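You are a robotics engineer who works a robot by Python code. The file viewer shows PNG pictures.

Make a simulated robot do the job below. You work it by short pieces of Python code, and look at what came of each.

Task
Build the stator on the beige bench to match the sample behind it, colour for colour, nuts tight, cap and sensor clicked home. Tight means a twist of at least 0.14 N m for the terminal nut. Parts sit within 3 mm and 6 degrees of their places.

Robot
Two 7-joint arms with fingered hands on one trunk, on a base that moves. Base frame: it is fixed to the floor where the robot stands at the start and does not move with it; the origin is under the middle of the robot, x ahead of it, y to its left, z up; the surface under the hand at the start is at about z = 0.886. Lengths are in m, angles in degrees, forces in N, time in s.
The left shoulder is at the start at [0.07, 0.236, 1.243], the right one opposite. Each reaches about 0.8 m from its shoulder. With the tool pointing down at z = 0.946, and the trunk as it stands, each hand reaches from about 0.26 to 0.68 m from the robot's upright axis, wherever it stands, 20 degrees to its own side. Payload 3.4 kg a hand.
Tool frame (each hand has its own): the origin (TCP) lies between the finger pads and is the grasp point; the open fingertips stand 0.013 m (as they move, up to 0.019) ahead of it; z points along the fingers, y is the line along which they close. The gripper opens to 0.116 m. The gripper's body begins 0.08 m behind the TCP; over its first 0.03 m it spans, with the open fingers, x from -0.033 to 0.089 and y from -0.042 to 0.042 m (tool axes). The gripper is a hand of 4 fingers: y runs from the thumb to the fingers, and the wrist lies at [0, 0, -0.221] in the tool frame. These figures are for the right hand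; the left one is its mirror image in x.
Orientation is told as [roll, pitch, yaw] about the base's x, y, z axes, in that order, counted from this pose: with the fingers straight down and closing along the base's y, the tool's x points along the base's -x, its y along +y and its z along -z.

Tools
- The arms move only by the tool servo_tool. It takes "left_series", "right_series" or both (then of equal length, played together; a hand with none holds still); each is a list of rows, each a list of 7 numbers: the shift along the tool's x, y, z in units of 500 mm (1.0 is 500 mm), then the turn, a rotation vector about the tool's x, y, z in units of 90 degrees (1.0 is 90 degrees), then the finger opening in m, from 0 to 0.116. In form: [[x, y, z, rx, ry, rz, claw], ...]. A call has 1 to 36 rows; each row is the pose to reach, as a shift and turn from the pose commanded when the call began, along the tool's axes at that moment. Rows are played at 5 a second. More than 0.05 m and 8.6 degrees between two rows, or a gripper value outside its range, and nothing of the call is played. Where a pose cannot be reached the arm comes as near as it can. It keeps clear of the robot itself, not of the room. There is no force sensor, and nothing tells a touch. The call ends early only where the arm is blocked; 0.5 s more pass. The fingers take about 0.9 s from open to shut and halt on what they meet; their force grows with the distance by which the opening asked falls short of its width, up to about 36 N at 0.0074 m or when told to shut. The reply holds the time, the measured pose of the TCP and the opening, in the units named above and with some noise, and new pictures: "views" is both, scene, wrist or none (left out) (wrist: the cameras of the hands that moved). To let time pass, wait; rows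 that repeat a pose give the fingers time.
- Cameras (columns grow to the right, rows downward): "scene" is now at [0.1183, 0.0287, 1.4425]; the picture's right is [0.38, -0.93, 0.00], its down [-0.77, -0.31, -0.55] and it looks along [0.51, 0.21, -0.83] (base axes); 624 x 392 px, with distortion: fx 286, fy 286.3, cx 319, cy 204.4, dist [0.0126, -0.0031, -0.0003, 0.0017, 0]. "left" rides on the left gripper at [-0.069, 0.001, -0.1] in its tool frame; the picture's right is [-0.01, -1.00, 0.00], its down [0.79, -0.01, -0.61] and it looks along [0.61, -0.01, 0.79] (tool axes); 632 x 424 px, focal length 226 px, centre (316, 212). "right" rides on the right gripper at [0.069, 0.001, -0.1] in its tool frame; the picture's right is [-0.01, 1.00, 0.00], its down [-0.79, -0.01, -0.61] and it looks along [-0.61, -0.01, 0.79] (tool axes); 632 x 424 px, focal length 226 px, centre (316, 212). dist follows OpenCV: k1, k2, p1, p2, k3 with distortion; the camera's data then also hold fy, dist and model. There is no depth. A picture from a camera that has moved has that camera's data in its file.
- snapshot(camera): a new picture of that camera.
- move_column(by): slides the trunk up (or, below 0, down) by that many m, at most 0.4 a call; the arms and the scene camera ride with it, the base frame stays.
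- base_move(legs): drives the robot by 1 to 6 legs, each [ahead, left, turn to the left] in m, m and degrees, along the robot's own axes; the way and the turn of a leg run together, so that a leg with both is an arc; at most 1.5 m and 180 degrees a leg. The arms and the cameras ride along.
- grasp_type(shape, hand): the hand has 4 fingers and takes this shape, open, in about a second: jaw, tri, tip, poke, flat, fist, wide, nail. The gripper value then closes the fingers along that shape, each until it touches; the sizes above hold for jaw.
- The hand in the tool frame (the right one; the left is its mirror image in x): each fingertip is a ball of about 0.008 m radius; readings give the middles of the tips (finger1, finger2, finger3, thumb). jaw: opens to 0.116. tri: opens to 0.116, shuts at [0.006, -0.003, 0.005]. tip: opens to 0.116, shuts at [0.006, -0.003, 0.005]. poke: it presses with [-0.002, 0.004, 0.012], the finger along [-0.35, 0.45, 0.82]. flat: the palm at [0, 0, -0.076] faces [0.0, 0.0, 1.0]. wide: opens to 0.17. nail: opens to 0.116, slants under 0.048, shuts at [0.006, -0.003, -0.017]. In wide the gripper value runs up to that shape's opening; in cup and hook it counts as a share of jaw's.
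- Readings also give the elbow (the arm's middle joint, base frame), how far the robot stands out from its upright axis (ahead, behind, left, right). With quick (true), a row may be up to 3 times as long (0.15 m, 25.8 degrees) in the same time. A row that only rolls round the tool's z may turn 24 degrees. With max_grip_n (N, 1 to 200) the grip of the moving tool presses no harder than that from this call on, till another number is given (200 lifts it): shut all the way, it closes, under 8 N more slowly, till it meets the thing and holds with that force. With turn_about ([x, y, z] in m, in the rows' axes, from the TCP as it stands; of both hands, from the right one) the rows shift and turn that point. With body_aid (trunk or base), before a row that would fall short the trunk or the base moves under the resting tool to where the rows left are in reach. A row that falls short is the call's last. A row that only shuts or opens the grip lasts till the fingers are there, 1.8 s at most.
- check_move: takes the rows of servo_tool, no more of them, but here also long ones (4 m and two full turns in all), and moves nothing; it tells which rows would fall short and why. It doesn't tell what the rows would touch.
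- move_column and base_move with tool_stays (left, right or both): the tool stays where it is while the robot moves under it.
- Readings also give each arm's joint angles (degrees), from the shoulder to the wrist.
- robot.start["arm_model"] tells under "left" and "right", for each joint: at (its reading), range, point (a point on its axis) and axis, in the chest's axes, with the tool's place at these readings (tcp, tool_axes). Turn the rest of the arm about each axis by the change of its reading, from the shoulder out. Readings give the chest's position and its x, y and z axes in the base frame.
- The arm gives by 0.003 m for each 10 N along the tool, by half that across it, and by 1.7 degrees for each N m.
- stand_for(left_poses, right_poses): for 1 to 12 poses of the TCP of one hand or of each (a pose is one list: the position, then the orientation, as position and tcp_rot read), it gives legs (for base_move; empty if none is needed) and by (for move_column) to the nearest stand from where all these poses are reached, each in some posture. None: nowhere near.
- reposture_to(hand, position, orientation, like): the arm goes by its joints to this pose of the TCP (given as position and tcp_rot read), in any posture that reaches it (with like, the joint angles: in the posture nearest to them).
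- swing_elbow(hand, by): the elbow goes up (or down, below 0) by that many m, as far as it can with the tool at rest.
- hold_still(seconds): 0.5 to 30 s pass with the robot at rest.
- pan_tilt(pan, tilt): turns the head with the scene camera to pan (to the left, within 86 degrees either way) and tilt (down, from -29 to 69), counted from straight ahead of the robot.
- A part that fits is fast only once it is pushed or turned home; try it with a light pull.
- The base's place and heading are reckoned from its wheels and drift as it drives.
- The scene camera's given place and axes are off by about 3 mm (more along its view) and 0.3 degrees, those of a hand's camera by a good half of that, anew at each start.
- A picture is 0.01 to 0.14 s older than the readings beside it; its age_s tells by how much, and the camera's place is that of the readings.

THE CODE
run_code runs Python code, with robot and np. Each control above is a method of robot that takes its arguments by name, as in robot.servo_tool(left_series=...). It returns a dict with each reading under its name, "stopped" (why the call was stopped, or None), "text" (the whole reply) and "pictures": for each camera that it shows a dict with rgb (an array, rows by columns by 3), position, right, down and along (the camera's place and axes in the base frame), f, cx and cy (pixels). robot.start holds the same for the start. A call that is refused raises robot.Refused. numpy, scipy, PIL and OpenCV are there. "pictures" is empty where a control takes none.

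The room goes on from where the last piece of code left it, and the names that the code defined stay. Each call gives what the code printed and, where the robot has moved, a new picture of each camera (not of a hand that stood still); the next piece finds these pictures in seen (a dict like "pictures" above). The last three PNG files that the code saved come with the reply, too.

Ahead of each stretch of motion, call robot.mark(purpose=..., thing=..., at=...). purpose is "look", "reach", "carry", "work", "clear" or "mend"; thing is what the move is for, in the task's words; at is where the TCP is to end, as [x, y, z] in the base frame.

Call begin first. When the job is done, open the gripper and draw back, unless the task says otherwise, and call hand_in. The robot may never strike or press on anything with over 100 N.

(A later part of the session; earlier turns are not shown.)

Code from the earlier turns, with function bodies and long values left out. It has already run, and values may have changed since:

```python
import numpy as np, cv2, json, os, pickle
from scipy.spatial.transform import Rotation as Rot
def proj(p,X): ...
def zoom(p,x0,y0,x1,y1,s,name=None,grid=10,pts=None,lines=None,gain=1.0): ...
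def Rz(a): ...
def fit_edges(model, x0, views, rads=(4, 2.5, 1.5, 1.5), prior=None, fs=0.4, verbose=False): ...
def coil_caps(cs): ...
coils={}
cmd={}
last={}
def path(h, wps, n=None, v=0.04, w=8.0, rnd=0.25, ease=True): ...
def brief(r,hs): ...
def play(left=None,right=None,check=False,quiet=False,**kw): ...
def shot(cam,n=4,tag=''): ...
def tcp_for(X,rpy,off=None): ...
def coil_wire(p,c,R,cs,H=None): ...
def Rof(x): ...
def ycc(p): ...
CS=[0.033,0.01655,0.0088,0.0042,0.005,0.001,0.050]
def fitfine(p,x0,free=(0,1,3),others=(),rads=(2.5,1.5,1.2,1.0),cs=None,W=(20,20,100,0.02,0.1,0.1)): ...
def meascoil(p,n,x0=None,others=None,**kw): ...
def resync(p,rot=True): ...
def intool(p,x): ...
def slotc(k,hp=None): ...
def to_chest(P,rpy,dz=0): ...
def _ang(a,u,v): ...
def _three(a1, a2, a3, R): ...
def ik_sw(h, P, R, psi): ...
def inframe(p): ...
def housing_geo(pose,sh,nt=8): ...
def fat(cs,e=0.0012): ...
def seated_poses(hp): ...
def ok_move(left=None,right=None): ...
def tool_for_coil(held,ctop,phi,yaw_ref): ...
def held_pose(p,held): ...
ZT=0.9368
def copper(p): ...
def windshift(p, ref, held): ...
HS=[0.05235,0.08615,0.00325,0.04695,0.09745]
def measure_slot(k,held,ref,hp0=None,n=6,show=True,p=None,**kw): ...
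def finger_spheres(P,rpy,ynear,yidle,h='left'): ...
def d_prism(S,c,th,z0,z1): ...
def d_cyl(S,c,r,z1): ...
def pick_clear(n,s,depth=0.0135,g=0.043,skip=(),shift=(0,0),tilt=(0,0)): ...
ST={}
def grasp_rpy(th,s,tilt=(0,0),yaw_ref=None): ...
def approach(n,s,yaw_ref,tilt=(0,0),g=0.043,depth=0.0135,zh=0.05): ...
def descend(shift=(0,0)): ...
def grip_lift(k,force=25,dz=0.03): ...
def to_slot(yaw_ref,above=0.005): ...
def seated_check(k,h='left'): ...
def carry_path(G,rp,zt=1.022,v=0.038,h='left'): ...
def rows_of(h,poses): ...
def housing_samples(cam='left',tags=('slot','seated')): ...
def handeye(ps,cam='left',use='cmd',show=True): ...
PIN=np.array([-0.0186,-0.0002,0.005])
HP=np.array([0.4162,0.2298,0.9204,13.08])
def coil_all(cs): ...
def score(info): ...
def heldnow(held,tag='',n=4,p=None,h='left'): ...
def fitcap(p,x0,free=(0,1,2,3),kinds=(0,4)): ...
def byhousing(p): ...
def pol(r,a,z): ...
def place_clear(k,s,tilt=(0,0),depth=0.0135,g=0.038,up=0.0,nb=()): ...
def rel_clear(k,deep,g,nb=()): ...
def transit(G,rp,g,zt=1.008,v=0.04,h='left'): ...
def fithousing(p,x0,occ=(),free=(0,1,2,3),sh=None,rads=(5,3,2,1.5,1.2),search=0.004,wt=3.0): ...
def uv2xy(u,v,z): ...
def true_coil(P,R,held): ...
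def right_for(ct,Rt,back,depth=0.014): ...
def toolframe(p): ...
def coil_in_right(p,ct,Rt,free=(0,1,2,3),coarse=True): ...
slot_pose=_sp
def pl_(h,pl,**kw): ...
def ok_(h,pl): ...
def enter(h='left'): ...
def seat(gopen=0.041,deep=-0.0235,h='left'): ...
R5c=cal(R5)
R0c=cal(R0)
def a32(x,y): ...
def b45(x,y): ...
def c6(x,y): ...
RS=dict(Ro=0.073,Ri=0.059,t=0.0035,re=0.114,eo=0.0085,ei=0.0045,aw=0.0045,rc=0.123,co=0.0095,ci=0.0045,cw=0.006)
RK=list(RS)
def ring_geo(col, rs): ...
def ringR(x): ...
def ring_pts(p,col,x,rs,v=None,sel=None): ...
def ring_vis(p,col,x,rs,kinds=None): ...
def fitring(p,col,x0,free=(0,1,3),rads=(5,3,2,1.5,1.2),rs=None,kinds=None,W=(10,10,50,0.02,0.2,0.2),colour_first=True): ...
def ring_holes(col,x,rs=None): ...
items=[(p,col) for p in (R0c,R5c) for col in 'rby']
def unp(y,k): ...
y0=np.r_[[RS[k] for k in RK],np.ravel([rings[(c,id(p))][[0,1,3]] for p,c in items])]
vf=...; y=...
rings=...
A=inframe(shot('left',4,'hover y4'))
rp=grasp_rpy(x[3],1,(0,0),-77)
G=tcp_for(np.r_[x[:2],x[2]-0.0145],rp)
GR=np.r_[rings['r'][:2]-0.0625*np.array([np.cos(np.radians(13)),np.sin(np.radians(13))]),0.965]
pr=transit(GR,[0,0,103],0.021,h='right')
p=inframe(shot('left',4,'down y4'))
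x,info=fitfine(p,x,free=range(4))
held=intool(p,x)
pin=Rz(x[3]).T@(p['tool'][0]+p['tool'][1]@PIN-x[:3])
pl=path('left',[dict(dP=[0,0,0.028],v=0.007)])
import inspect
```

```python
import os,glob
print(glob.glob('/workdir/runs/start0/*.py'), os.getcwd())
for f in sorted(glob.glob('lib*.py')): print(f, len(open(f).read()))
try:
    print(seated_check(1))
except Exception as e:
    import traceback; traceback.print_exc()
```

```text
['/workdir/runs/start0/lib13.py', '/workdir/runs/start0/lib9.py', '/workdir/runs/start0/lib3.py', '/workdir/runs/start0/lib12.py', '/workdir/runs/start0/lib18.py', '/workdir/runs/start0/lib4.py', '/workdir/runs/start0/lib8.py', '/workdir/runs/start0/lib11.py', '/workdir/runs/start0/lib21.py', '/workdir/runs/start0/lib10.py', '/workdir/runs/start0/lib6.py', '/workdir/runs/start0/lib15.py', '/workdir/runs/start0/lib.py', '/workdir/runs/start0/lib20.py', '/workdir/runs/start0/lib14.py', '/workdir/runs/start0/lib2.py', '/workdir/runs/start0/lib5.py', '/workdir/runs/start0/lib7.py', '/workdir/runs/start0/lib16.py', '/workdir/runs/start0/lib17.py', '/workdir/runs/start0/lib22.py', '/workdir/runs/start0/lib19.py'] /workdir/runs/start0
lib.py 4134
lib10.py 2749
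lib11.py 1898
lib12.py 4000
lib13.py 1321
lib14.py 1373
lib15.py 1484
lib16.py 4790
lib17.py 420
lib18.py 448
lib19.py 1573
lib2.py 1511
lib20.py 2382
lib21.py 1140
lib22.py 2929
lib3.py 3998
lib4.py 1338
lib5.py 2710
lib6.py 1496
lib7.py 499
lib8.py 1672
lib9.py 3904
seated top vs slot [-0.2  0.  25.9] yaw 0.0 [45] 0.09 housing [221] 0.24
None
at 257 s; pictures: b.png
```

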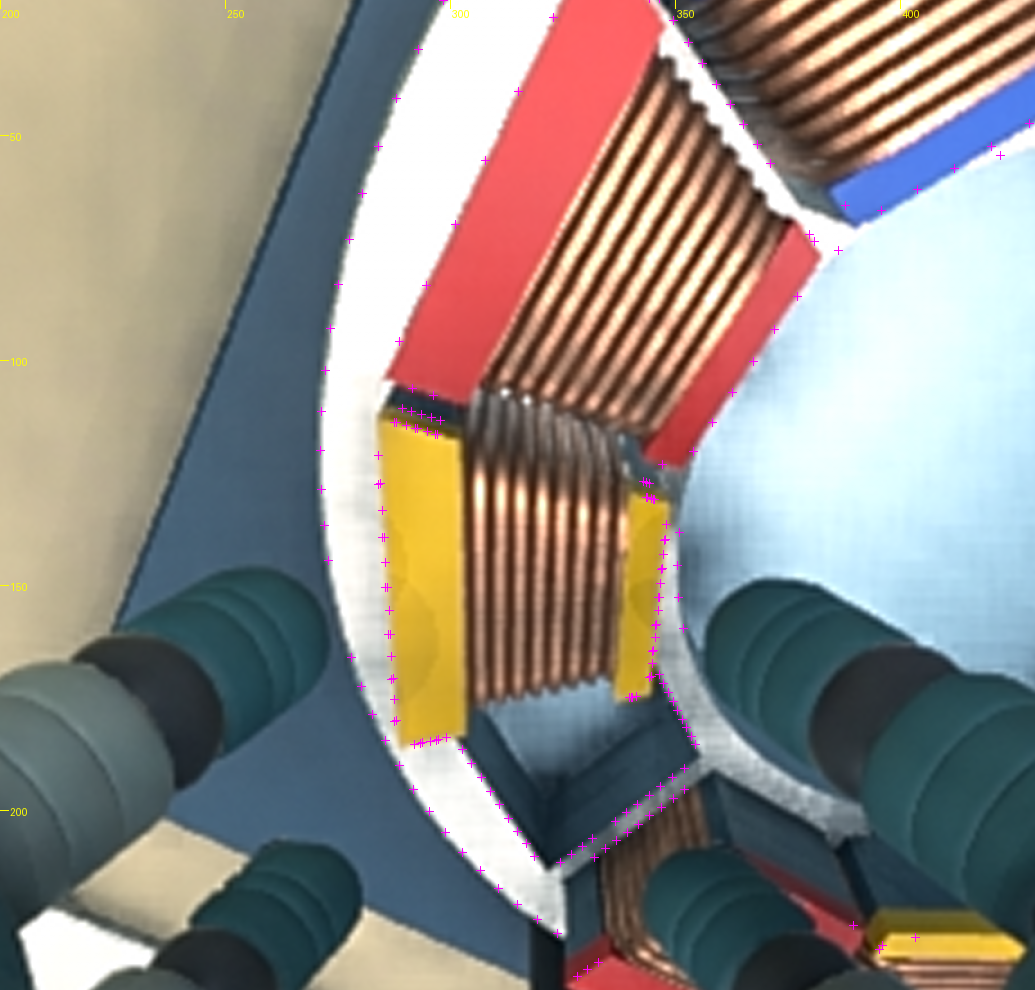

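```python
print(coils, ZT, HP, CS, PIN)
def clear2(k,s,tilt,depth,up,yn,yi,shift=0):
    sc,phi=slotc(k); rp=grasp_rpy(phi,s,tilt); top=0.9465
    G=tcp_for(np.r_[sc[:2],top-depth+up]+Rz(phi)@[0,shift,0],rp); S=finger_spheres(G,rp,yn,yi)
    out={}
    for j in (k-1,k+1):
        c,ph=slotc(j); out[j]=round(d_prism(S,c,ph,0.9,top)*1000,1)
    bp=HP[:2]+0.113*np.array([np.cos(np.radians(103.08)),np.sin(np.radians(103.08))])
    out['post']=round(d_cyl(S,bp,0.009,0.9465)*1000,1); out['pin']=round(d_cyl(S,bp,0.0037,0.9685)*1000,1)
    out['rim']=round((S[:,2]-S[:,3]).min()*1000-920.4,1)
    return out
for pitch in (20,25,30,35):
    for depth in (0.0135,0.011,0.009):
        print(pitch,depth,'shut',clear2(2,1,(0,pitch),depth,0.0025,0.022,0.006),'half',clear2(2,1,(0,pitch),depth,0.0025,0.024,0.018),'open',clear2(2,1,(0,pitch),depth,0.0025,0.029,0.029))
```

```text
{'b2': array([ 0.4717,  0.5606, -9.3502])} 0.9368 [ 0.4162  0.2298  0.9204 13.08  ] [0.033, 0.01655, 0.0088, 0.0042, 0.0059, 0.001, 0.05] [-0.0186 -0.0002  0.005 ]
20 0.0135 shut {1: np.float64(6.3), 3: np.float64(-6.1), 'post': np.float64(13.5), 'pin': np.float64(16.4), 'rim': np.float64(7.0)} half {1: np.float64(7.5), 3: np.float64(-6.1), 'post': np.float64(6.7), 'pin': np.float64(11.9), 'rim': np.float64(7.0)} open {1: np.float64(10.7), 3: np.float64(-6.1), 'post': np.float64(4.3), 'pin': np.float64(9.5), 'rim': np.float64(7.0)}
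20 0.011 shut {1: np.float64(6.5), 3: np.float64(-3.6), 'post': np.float64(14.2), 'pin': np.float64(16.4), 'rim': np.float64(9.5)} half {1: np.float64(7.6), 3: np.float64(-3.6), 'post': np.float64(7.2), 'pin': np.float64(11.9), 'rim': np.float64(9.5)} open {1: np.float64(10.7), 3: np.float64(-3.6), 'post': np.float64(4.9), 'pin': np.float64(9.5), 'rim': np.float64(9.5)}
20 0.009 shut {1: np.float64(6.6), 3: np.float64(-1.6), 'post': np.float64(14.7), 'pin': np.float64(16.4), 'rim': np.float64(11.5)} half {1: np.float64(7.6), 3: np.float64(-1.6), 'post': np.float64(7.9), 'pin': np.float64(11.9), 'rim': np.float64(11.5)} open {1: np.float64(10.7), 3: np.float64(-1.6), 'post': np.float64(5.7), 'pin': np.float64(9.5), 'rim': np.float64(11.5)}
25 0.0135 shut {1: np.float64(5.6), 3: np.float64(-3.1), 'post': np.float64(15.2), 'pin': np.float64(18.6), 'rim': np.float64(6.9)} half {1: np.float64(6.9), 3: np.float64(-3.1), 'post': np.float64(8.5), 'pin': np.float64(13.0), 'rim': np.float64(6.9)} open {1: np.float64(10.3), 3: np.float64(-3.1), 'post': np.float64(6.3), 'pin': np.float64(10.7), 'rim': np.float64(6.9)}
25 0.011 shut {1: np.float64(5.7), 3: np.float64(-0.6), 'post': np.float64(15.9), 'pin': np.float64(18.6), 'rim': np.float64(9.4)} half {1: np.float64(7.0), 3: np.float64(-0.6), 'post': np.float64(9.4), 'pin': np.float64(13.0), 'rim': np.float64(9.4)} open {1: np.float64(10.3), 3: np.float64(-0.6), 'post': np.float64(7.3), 'pin': np.float64(10.7), 'rim': np.float64(9.4)}
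25 0.009 shut {1: np.float64(6.1), 3: np.float64(1.4), 'post': np.float64(16.6), 'pin': np.float64(18.6), 'rim': np.float64(11.4)} half {1: np.float64(7.1), 3: np.float64(1.4), 'post': np.float64(10.3), 'pin': np.float64(13.0), 'rim': np.float64(11.4)} open {1: np.float64(10.3), 3: np.float64(1.4), 'post': np.float64(8.4), 'pin': np.float64(10.7), 'rim': np.float64(11.4)}
30 0.0135 shut {1: np.float64(5.0), 3: np.float64(-0.2), 'post': np.float64(17.0), 'pin': np.float64(20.5), 'rim': np.float64(6.9)} half {1: np.float64(6.3), 3: np.float64(-0.2), 'post': np.float64(10.8), 'pin': np.float64(14.4), 'rim': np.float64(6.9)} open {1: np.float64(9.8), 3: np.float64(-0.1), 'post': np.float64(8.9), 'pin': np.float64(12.2), 'rim': np.float64(6.9)}
30 0.011 shut {1: np.float64(5.1), 3: np.float64(2.3), 'post': np.float64(17.9), 'pin': np.float64(20.5), 'rim': np.float64(9.4)} half {1: np.float64(6.3), 3: np.float64(2.3), 'post': np.float64(12.0), 'pin': np.float64(14.4), 'rim': np.float64(9.4)} open {1: np.float64(9.9), 3: np.float64(2.4), 'post': np.float64(10.2), 'pin': np.float64(12.2), 'rim': np.float64(9.4)}
30 0.009 shut {1: np.float64(5.4), 3: np.float64(4.3), 'post': np.float64(18.8), 'pin': np.float64(20.5), 'rim': np.float64(11.4)} half {1: np.float64(6.6), 3: np.float64(4.3), 'post': np.float64(13.1), 'pin': np.float64(14.4), 'rim': np.float64(11.4)} open {1: np.float64(10.0), 3: np.float64(4.4), 'post': np.float64(11.4), 'pin': np.float64(12.2), 'rim': np.float64(11.4)}
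35 0.0135 shut {1: np.float64(4.4), 3: np.float64(2.6), 'post': np.float64(19.2), 'pin': np.float64(22.3), 'rim': np.float64(6.9)} half {1: np.float64(5.8), 3: np.float64(2.6), 'post': np.float64(13.5), 'pin': np.float64(16.0), 'rim': np.float64(6.9)} open {1: np.float64(9.4), 3: np.float64(2.8), 'post': np.float64(11.8), 'pin': np.float64(14.0), 'rim': np.float64(6.9)}
35 0.011 shut {1: np.float64(4.4), 3: np.float64(5.1), 'post': np.float64(20.3), 'pin': np.float64(22.3), 'rim': np.float64(9.4)} half {1: np.float64(5.8), 3: np.float64(5.1), 'post': np.float64(14.8), 'pin': np.float64(16.0), 'rim': np.float64(9.4)} open {1: np.float64(9.4), 3: np.float64(5.3), 'post': np.float64(13.2), 'pin': np.float64(14.0), 'rim': np.float64(9.4)}
35 0.009 shut {1: np.float64(4.7), 3: np.float64(7.1), 'post': np.float64(21.3), 'pin': np.float64(22.3), 'rim': np.float64(11.4)} half {1: np.float64(6.0), 3: np.float64(7.1), 'post': np.float64(16.0), 'pin': np.float64(16.0), 'rim': np.float64(11.4)} open {1: np.float64(9.6), 3: np.float64(7.2), 'post': np.float64(14.5), 'pin': np.float64(14.0), 'rim': np.float64(11.4)}
at 257 s; pictures: none, as the robot has not moved
```

```python
approach('b2',1,-99,tilt=(0,30),depth=0.011)
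A=ST['A']; x=ST['x']
zoom(A,150,60,480,330,3,'a.png',grid=50,lines=coil_wire(A,x[:3],Rz(x[3]),CS))
```

```text
left t 260.0 pos [0.4725, 0.575, 0.9884] rot [0.0, 29.9, -99.0] gap 0.0421 | cmd [0.4741 0.574  0.9894] [  0.   30.  -99.4] q [96.6, 50.2, -109.3, 109.4, 65.4, -93.5, 38.5] chestz 1.2472  
b2 seen [ 0.4722  0.562   0.9364 -9.5429] map [ 0.4717  0.5606 -9.3502] [75] 0.09
at 260 s; pictures: scene, left, a.png
```

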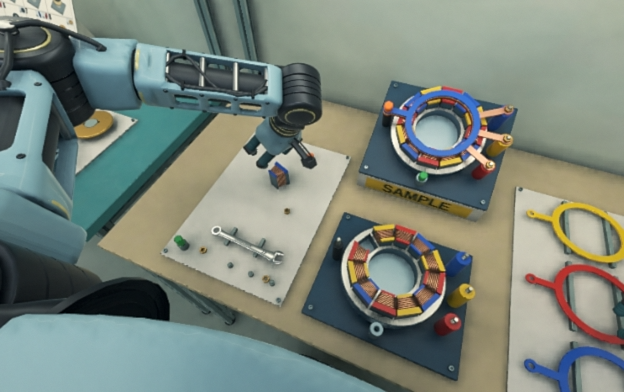

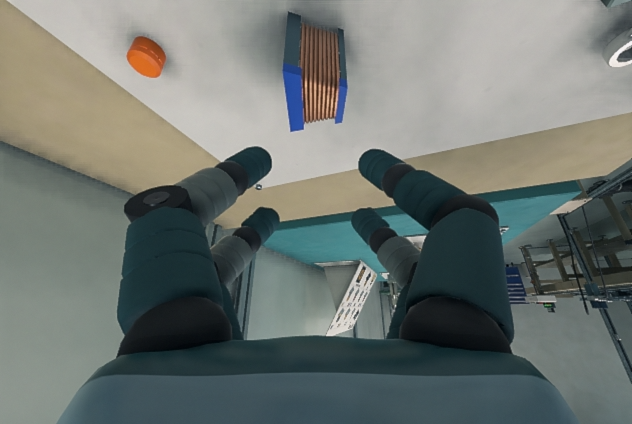

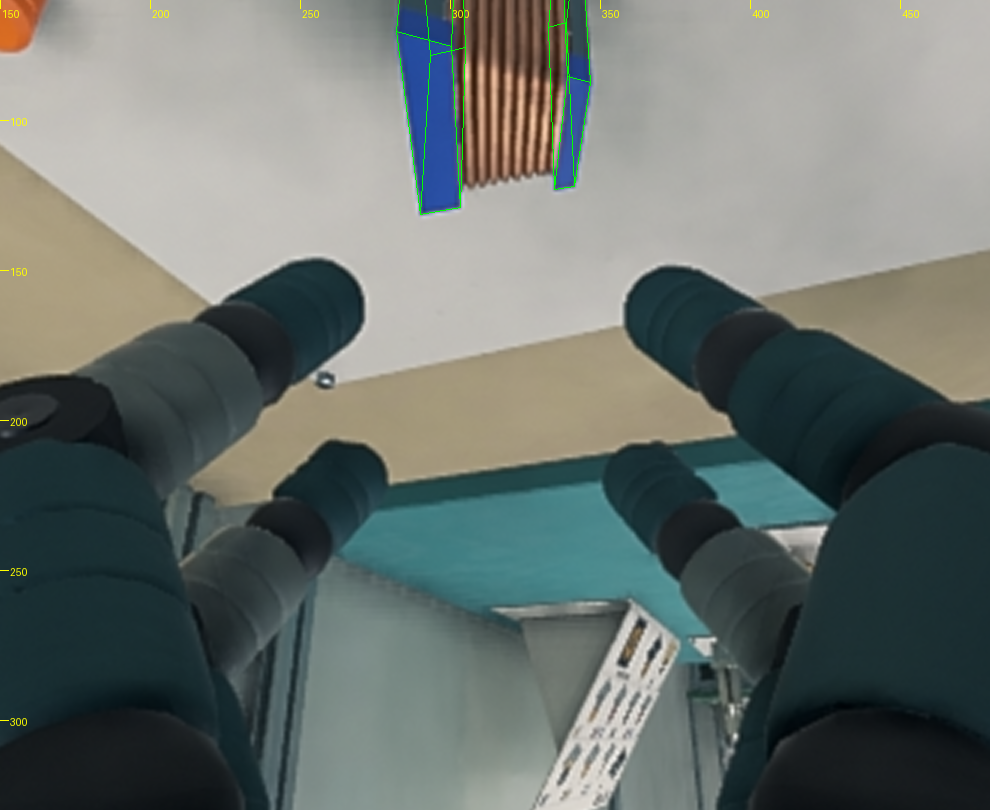

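```python
descend()
brief(last,['left'])
A=ST['B0']; x=ST['x']
zoom(A,150,60,480,330,3,'a.png',grid=50,lines=coil_wire(A,x[:3],Rz(x[3]),CS))
```

```text
pinch vs coil top (radial, tang, z) [  0.2   0.5 -10.4] [77] 0.07
left t 261.4 pos [0.4732, 0.5757, 0.9399] rot [0.0, 29.9, -99.7] gap 0.0421 | cmd [0.4746 0.5754 0.939 ] [  0.   30.  -99.5] q [92.0, 48.0, -113.0, 106.2, 61.1, -87.7, 40.8] chestz 1.2481
at 261 s; pictures: scene, left, a.png
```

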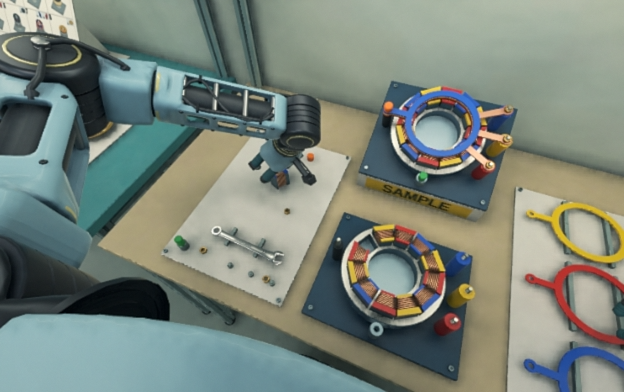

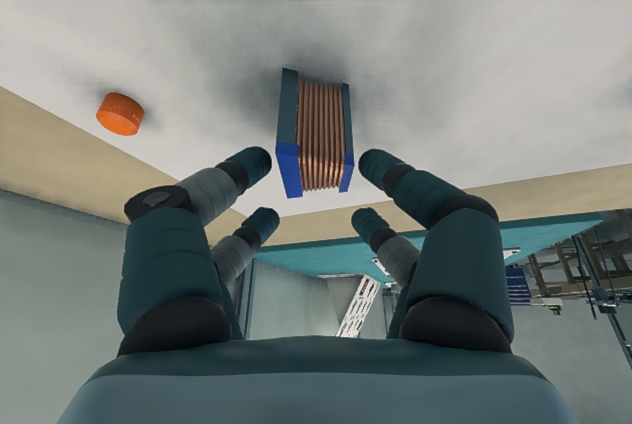

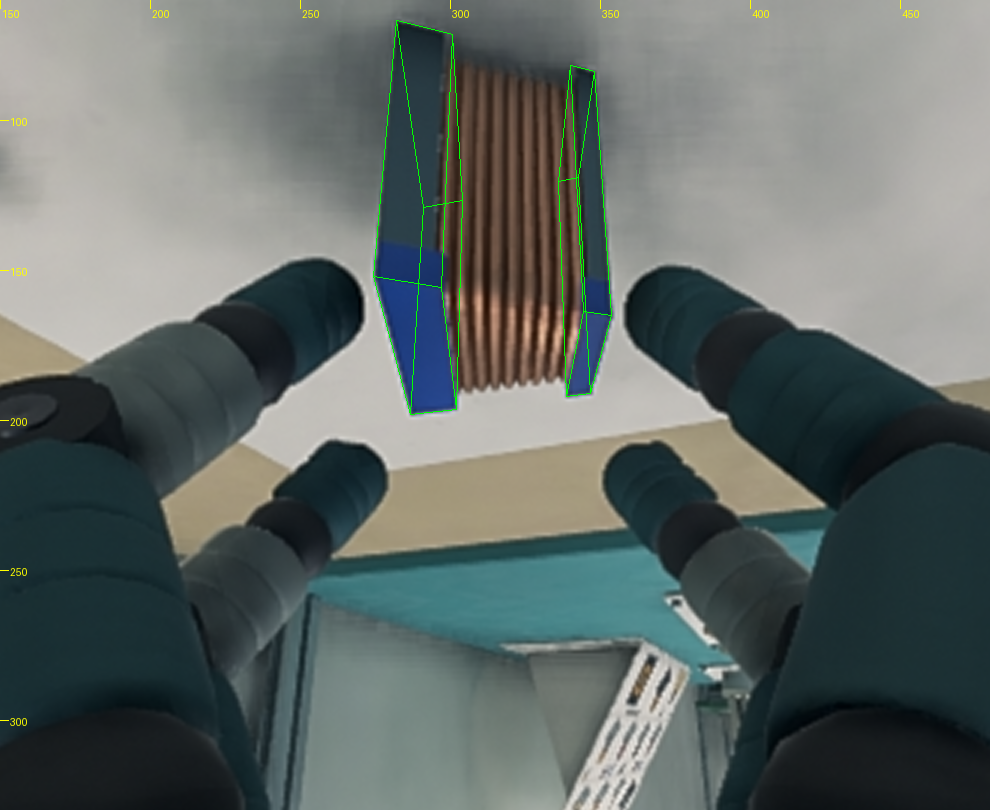

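```python
grip_lift(2)
A=ST['ref']; x=held_pose(A,ST['held'])
zoom(A,150,40,480,310,3,'a.png',grid=50,lines=coil_wire(A,x[:3],Rz(x[3])@Rof(x),CS))
```

```text
left t 264.6 pos [0.4741, 0.576, 0.9687] rot [0.1, 29.9, -99.7] gap 0.0189 | cmd [0.4746 0.5754 0.969 ] [  0.   30.  -99.5] q [94.7, 49.5, -110.8, 108.2, 63.4, -91.0, 39.0] chestz 1.2481  
lifted b2 in tool [-13.4  -0.6  -5.7] yaw/tilts [-8.25 -0.33  0.72] [66] 0.08 tips [[20.3, 4.8], [6.4, 4.1], [-3.5, 4.7], [-22.7, 3.5]]
at 265 s; pictures: scene, left, a.png
```

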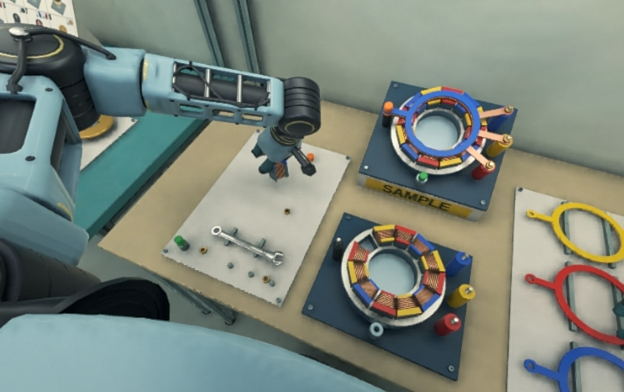

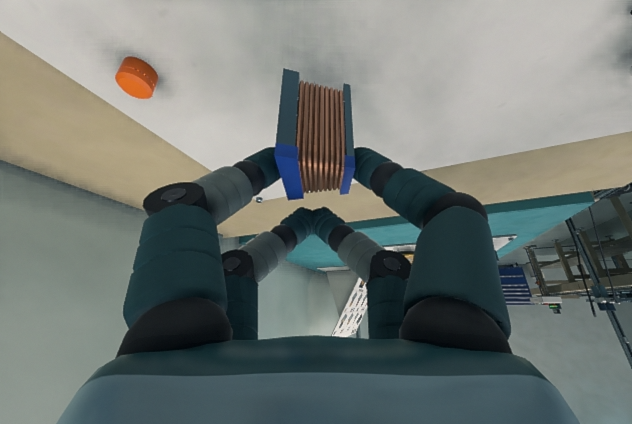

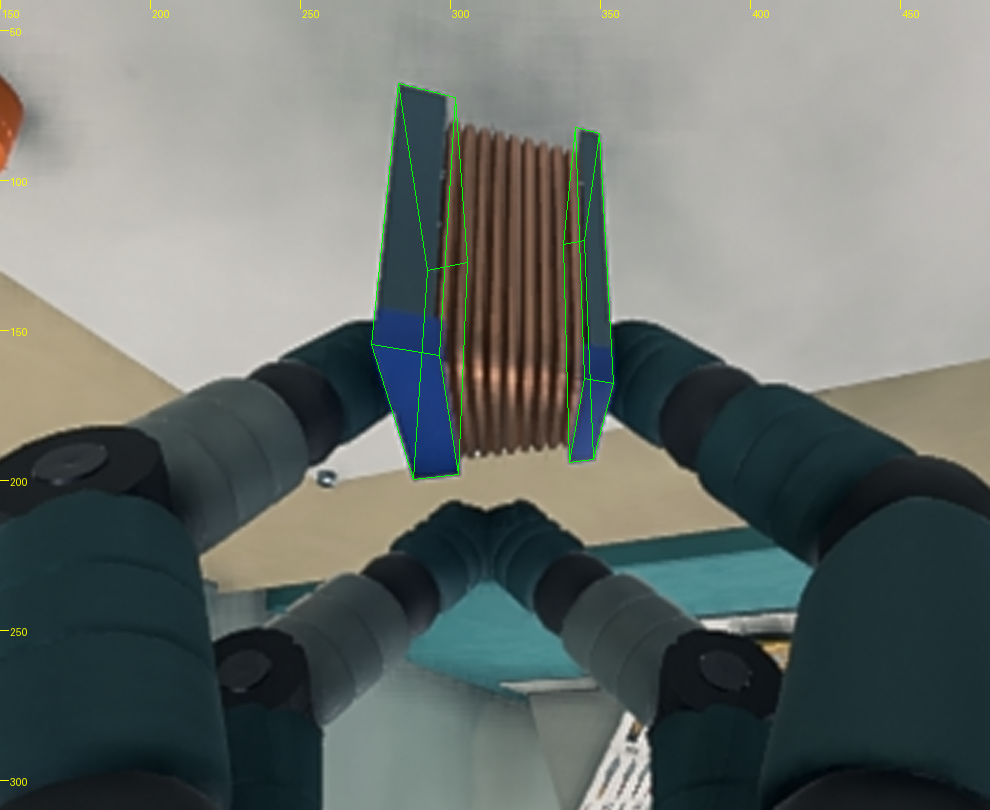

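```python
try:
    to_slot(-17,above=0.030)
except RuntimeError as e: print('ERR',e)
M=ST['M']; p=M['p']
zoom(p,120,0,520,260,2.6,'b.png',gain=1.2,grid=50,pts=np.vstack([M['ih']['pts']]))
```

```text
left t 268.2 pos [0.422, 0.3006, 1.0013] rot [0.6, 30.5, -18.0] gap 0.0189 | cmd [0.4228 0.3011 1.0023] [  0.8  30.3 -17.8] q [97.9, 8.2, -109.3, 81.6, 119.2, -97.8, 127.6] chestz 1.2472  
housing [ 0.4176  0.2285  0.9208 13.0028  0.1806 -0.6492] [140] 0.23 | coil moved in hand [-0.4  0.  -0.6] yaw -1.6 wind -1.2 px [41] 0.19
coil bottom vs slot: radial 1.01 tang 1.53 above rim 29.1 mm, tilt 0.57 0.36 yaw 0.08
at 268 s; pictures: scene, left, a.png, b.png
```

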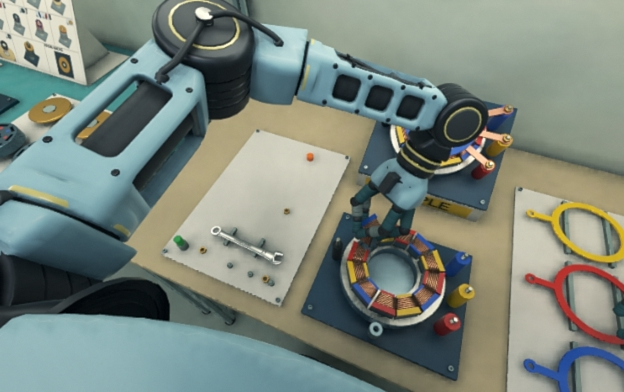

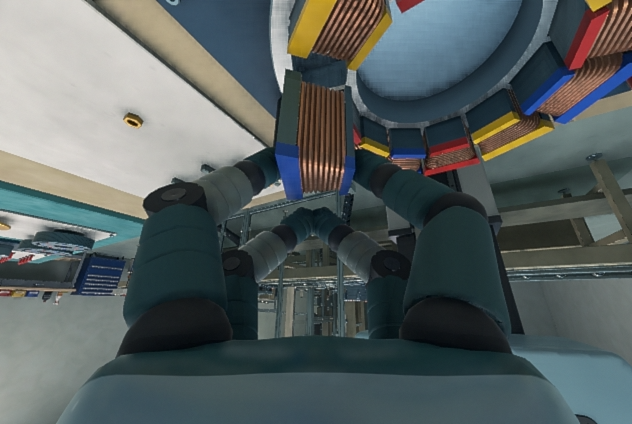

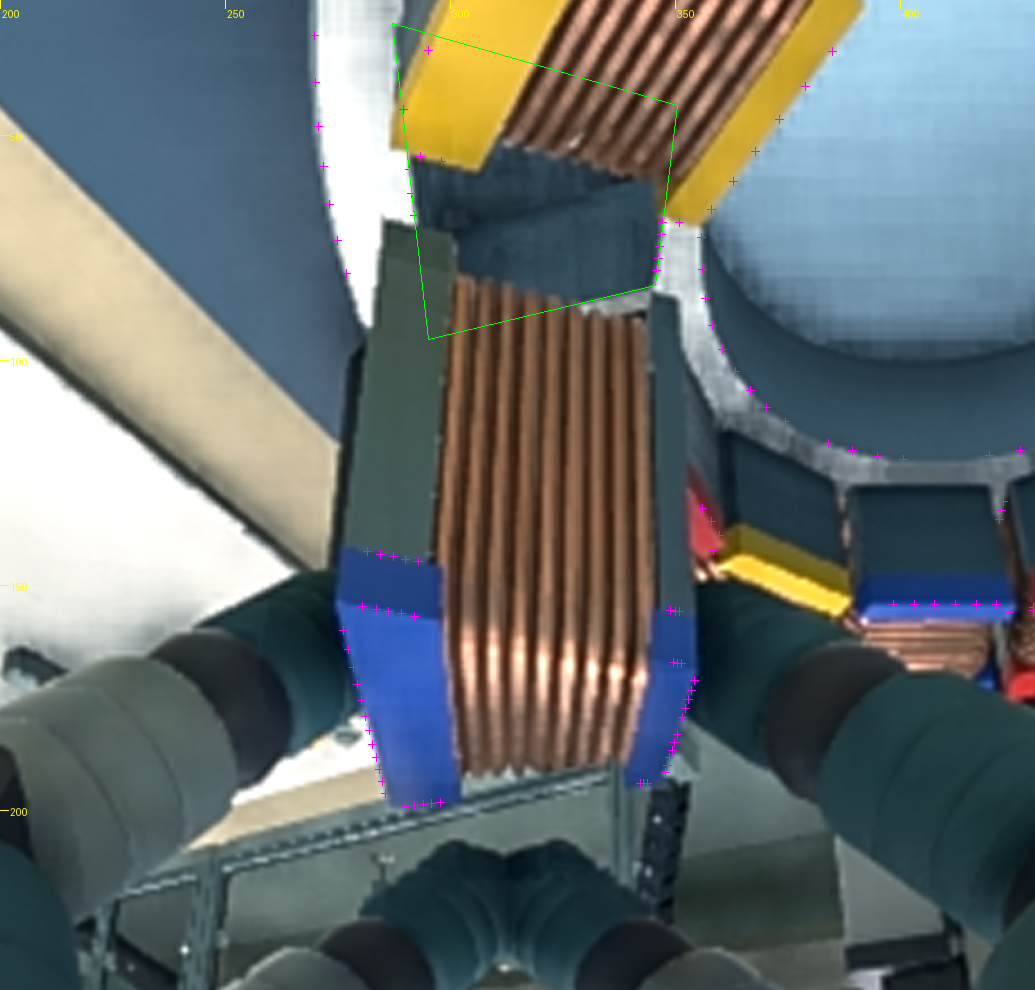

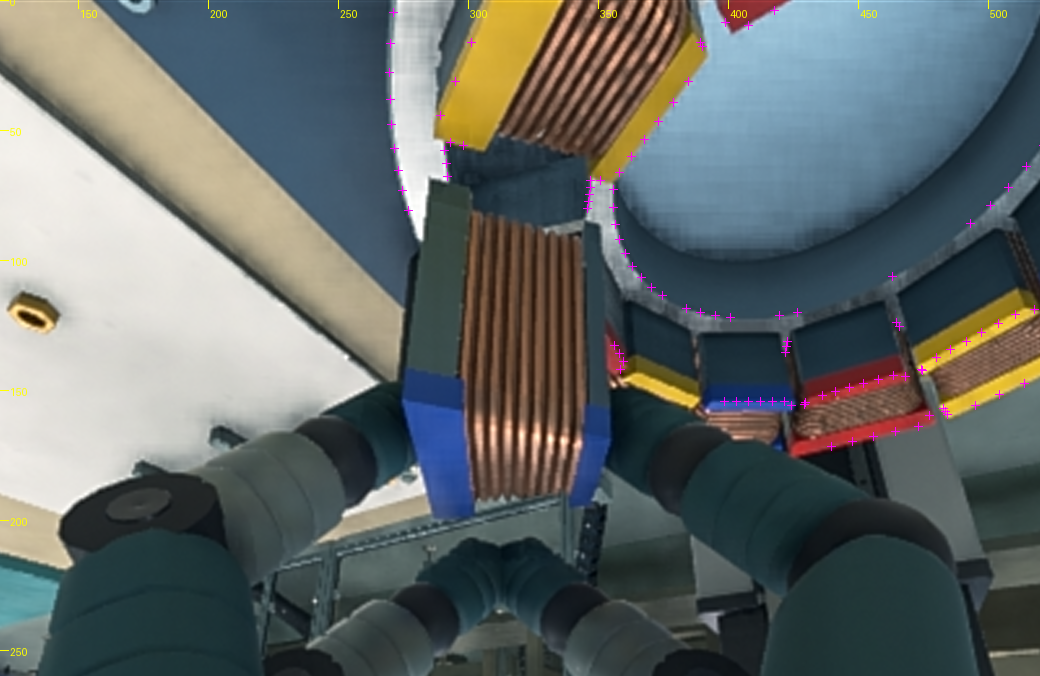

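```python
held,p,info=heldnow(ST['held'],'hover',n=6)
print(Rot.from_matrix(held[1]@ST['held'][1].T).as_rotvec(degrees=True),(held[0]-ST['held'][0])*1000)
M=measure_slot(2,held,p,hp0=ST['M']['hp'],search=0.002,p=p)
x=held_pose(p,held)
zoom(p,240,20,400,220,5,'b.png',grid=50,gain=1.3,lines=coil_wire(p,x[:3],Rz(x[3])@Rof(x),CS))
print(HS)
```

```text
hover in tool [-13.5  -0.5  -5.9] yaw/tilts [72.16  0.82  0.82] [65] 0.13 tips [[20.3, 4.8], [6.4, 4.1], [-3.5, 4.7], [-21.6, 2.4]]
[0.24  0.794 1.227] [-0.0307  0.1336 -0.2052]
housing [ 0.4176  0.2285  0.9208 13.0077  0.1871 -0.6481] [141] 0.23 | coil moved in hand [-0.1 -0.1 -0.3] yaw 0.1 wind 0.0 px [46] 0.1
coil bottom vs slot: radial 0.44 tang 2.11 above rim 29.3 mm, tilt 1.38 1.19 yaw -0.84
[0.05235, 0.08615, 0.00325, 0.04695, 0.09745]
at 268 s; pictures: a.png, b.png
```

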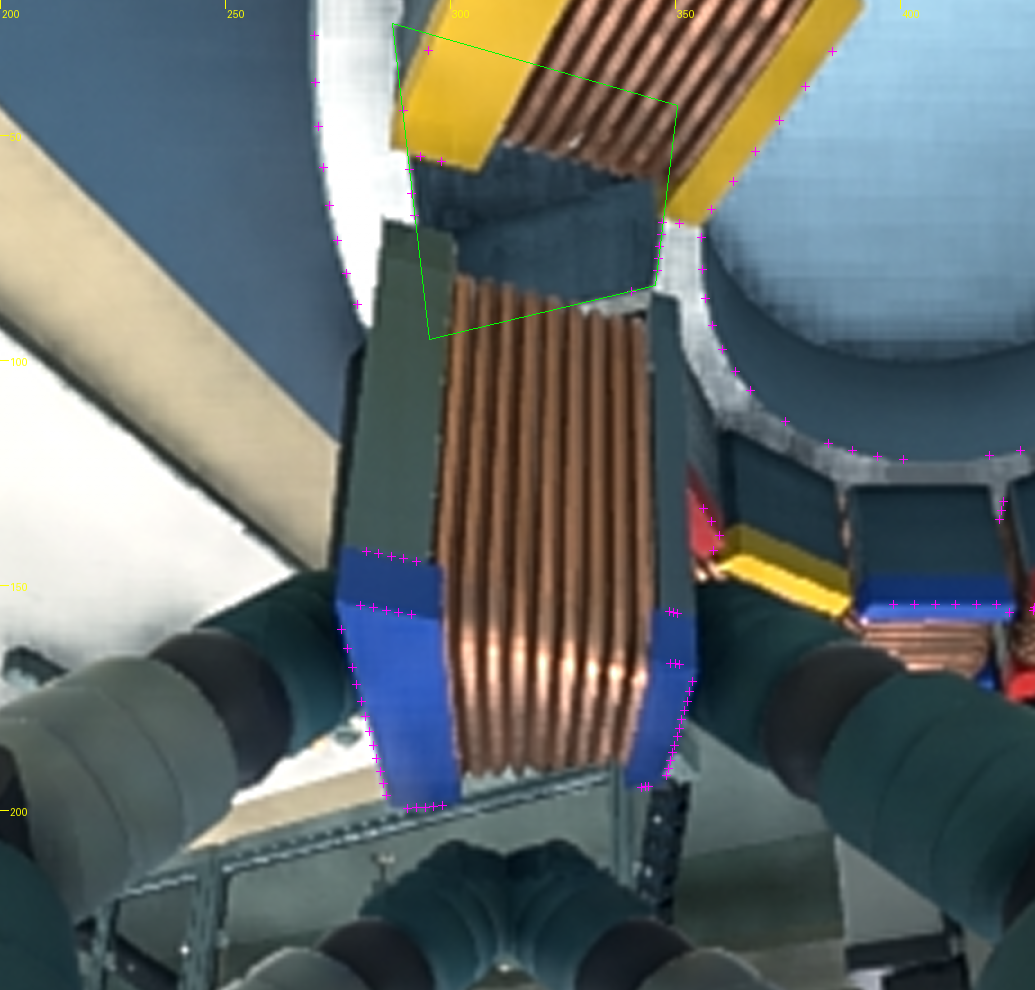

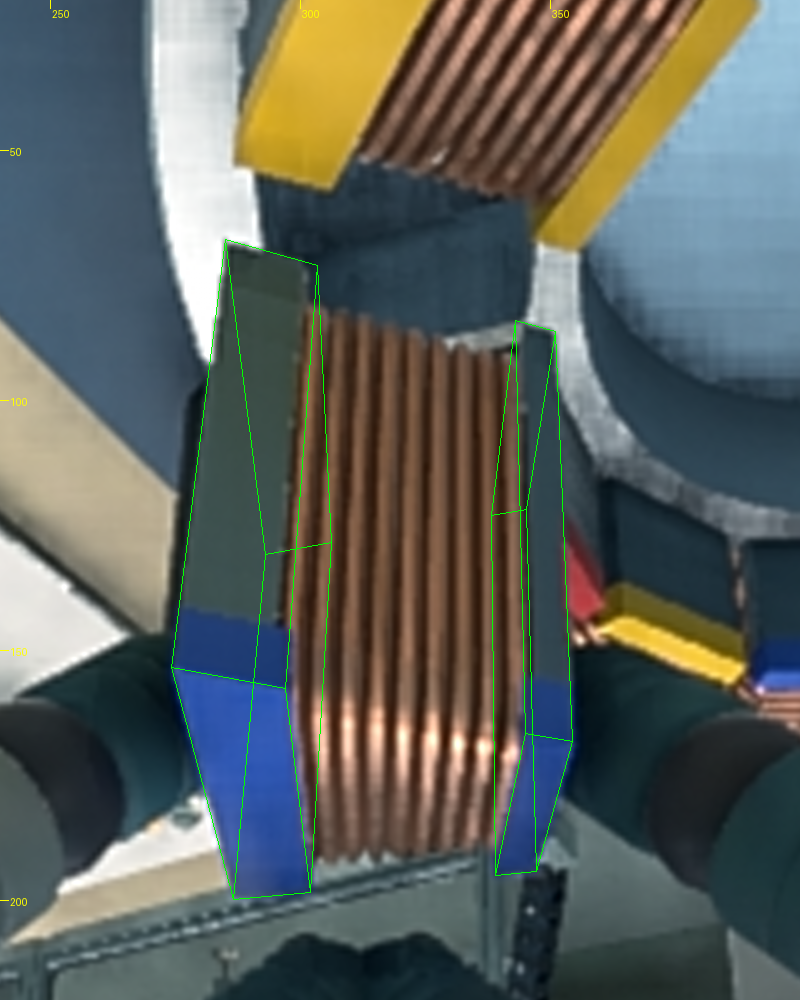

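```python
ST['held']=held; ST['ref']=p; ST['M']=M
G,rp=slot_pose(M,held,0.004); G0,_=slot_pose(M,held,0.026)
pl=path('left',[dict(P=G0,rpy=rp,n=1),dict(P=G,v=0.01)]); ok_move(pl); play(pl)
M=measure_slot(2,held,ST['ref'],hp0=M['hp'],search=0.002); ST['M']=M
p=M['p']; zoom(p,120,0,520,260,2.6,'b.png',gain=1.2,grid=50,pts=np.vstack([M['ih']['pts']]))
```

```text
left t 269.8 pos [0.4243, 0.299, 0.9765] rot [2.1, 29.1, -16.7] gap 0.0189 | cmd [0.424  0.2995 0.9767] [  2.2  29.  -16.3] q [95.9, 7.2, -110.8, 81.3, 116.3, -94.8, 128.9] chestz 1.2472  
housing [ 0.4169  0.229   0.9201 13.476   0.0711 -0.1531] [126] 0.21 | coil moved in hand [-0.  0. -0.] yaw -0.1 wind -5.6 px [47] 0.11
coil bottom vs slot: radial -0.00 tang -1.86 above rim 5.0 mm, tilt -0.44 -0.26 yaw -0.47
at 270 s; pictures: scene, left, a.png, b.png
```

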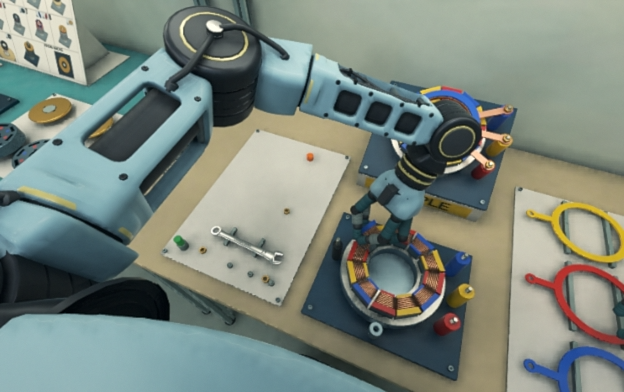

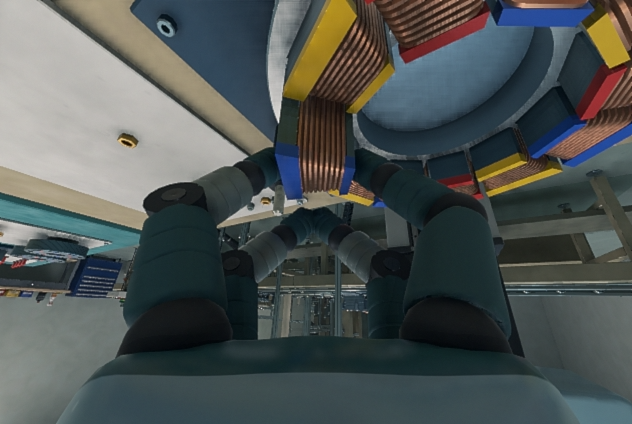

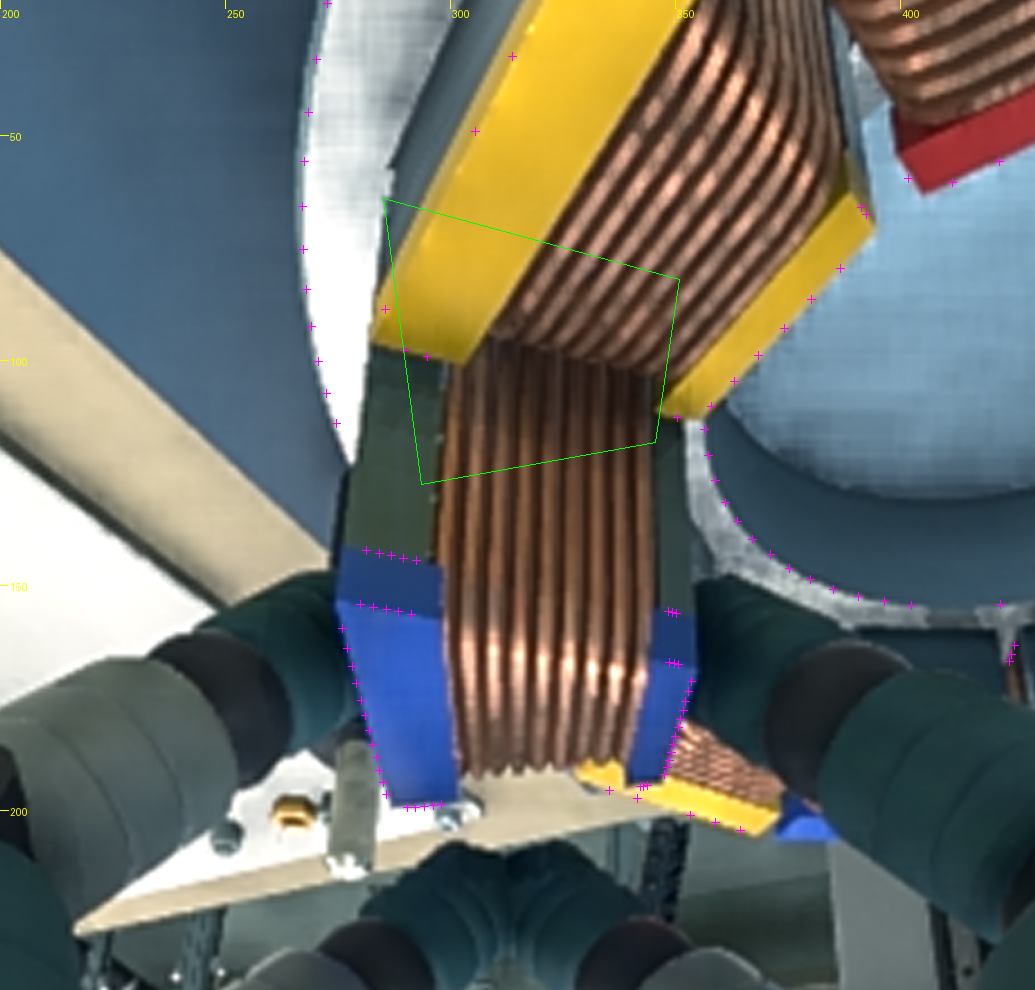

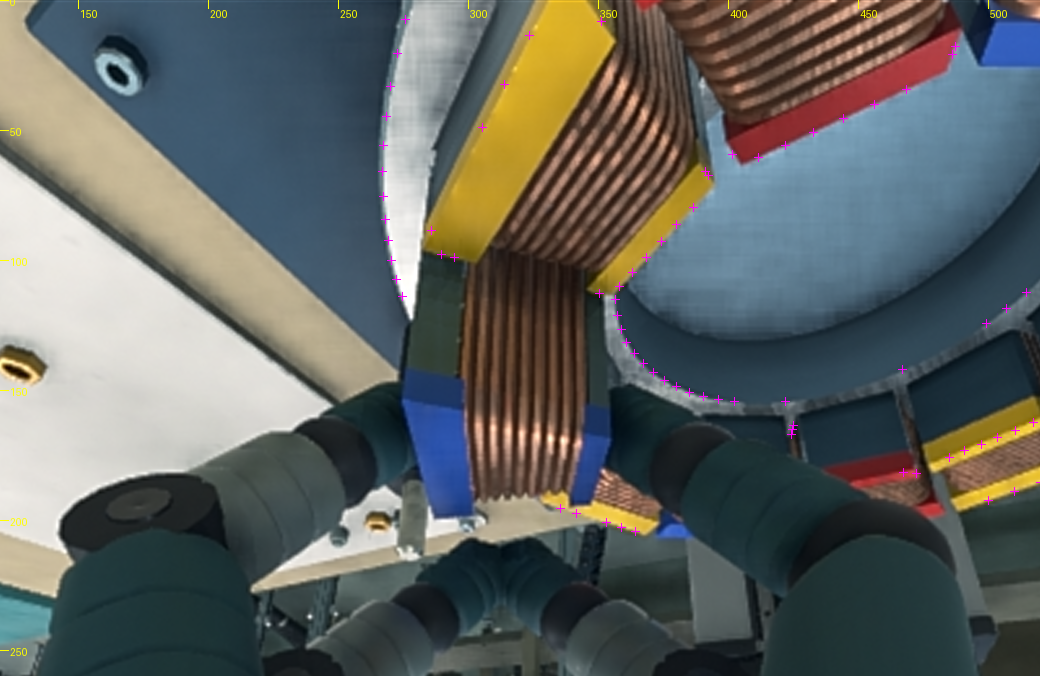

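```python
p=inframe(shot('left',10,'slot2 low'))
hp=M['hp']
def relfit(p,hp,held):
    x0=held_pose(p,held); R=Rz(x0[3])@Rof(x0); bot=x0[:3]+R@[0,0,-CS[6]]
    for j in (1,0,11,10,7,8):
        Rh=Rof(hp)@Rz(hp[3]+30*j); xs=np.r_[hp[:3]+Rh@[0.06925,0,0.026],hp[3]+30*j,0,0]
        try: x,info=fitcap(p,xs,kinds=(0,3,4))
        except Exception as e: print(j,'fail'); continue
        print(j,np.round((x[:3]-xs[:3])*1000,1),round(x[3]-xs[3],1),info['n'],round(info['med'],2))
        if j==1: x1=x
    return x1
x1=relfit(p,hp,held)
for free,wt in (((0,1,2,3),3),((0,1,2,3,4,5),3),((0,1,2,3,4,5),0.5)):
    x0=held_pose(p,held); R=Rz(x0[3])@Rof(x0)
    h2,ih=fithousing(p,HP,occ=[(x0[:3],R)],free=free,wt=wt,search=0.002); Rh=Rof(h2)@Rz(h2[3]+60); sc=h2[:3]+Rh@[0.06925,0,0]
    print(np.round(h2[:6],4),ih['nn'],round(ih['med'],2),np.round(Rh.T@(x0[:3]+R@[0,0,-0.05]-sc)*1000,2))
L=[]
for j in (1,0,11,10,9,8,7,6,5):
    Rh=Rof(hp)@Rz(hp[3]+30*j); c=hp[:3]+Rh@[0.06925,0,0.026]
    for q in coil_caps(CS): L.append(proj(p,np.vstack([q,q[:1]])@Rh.T+c))
zoom(p,250,0,632,220,3,'a.png',grid=50,gain=1.3,lines=L)
```

```text
1 [-0.1  0.   0.2] -0.1 [56] 0.11
0 [-0.6 -0.3 -0.8] -0.1 [18] 0.04
11 [-0.1  0.5  0.5] -0.2 [23] 0.05
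10 [0.1 0.1 0.8] 0.0 [22] 0.05
7 [1.4 1.5 1. ] -0.2 [54] 0.1
8 [0.9 0.4 0.7] 0.2 [47] 0.09
[ 0.4168  0.229   0.9201 13.5269  0.      0.    ] [42, 83] 0.27 [ 0.08 -2.01  5.22]
[ 0.417   0.229   0.9201 13.4753  0.0703 -0.1537] [43, 83] 0.2 [-0.01 -1.85  5.01]
[ 0.417   0.229   0.9201 13.4715  0.0742 -0.1656] [43, 83] 0.21 [-0.01 -1.84  5.  ]
at 270 s; pictures: a.png
```

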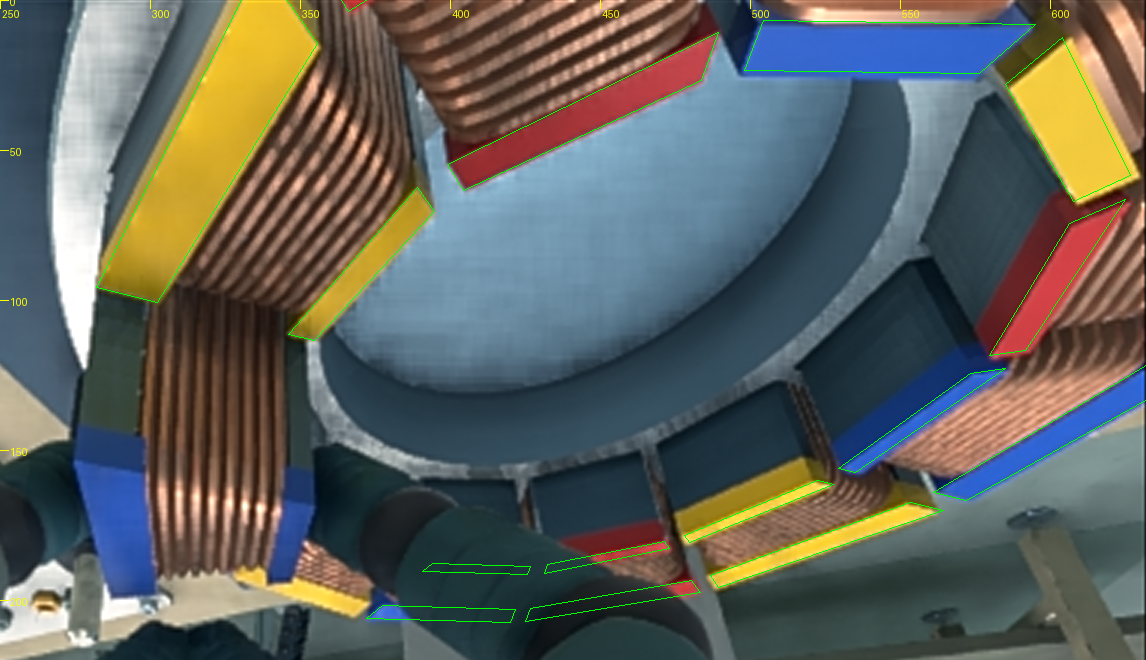

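```python
try: enter()
except RuntimeError as e: print('ERR',e)
brief(last,['left'])
```

```text
housing [ 0.4165  0.229   0.9204 13.1353 -0.1776  0.0356] [121] 0.21 | coil moved in hand [-0.1  0.1 -0.2] yaw -0.2 wind -5.6 px [45] 0.14
coil bottom vs slot: radial 0.25 tang -0.09 above rim -4.4 mm, tilt -0.11 -0.29 yaw 0.34
left t 270.7 pos [0.4231, 0.2992, 0.9677] rot [2.2, 29.4, -15.7] gap 0.0189 | cmd [0.4228 0.3001 0.9672] [  1.9  29.4 -15.9] q [94.7, 7.2, -111.3, 80.9, 115.8, -94.1, 129.3] chestz 1.2472
at 271 s; pictures: scene, left, a.png
```

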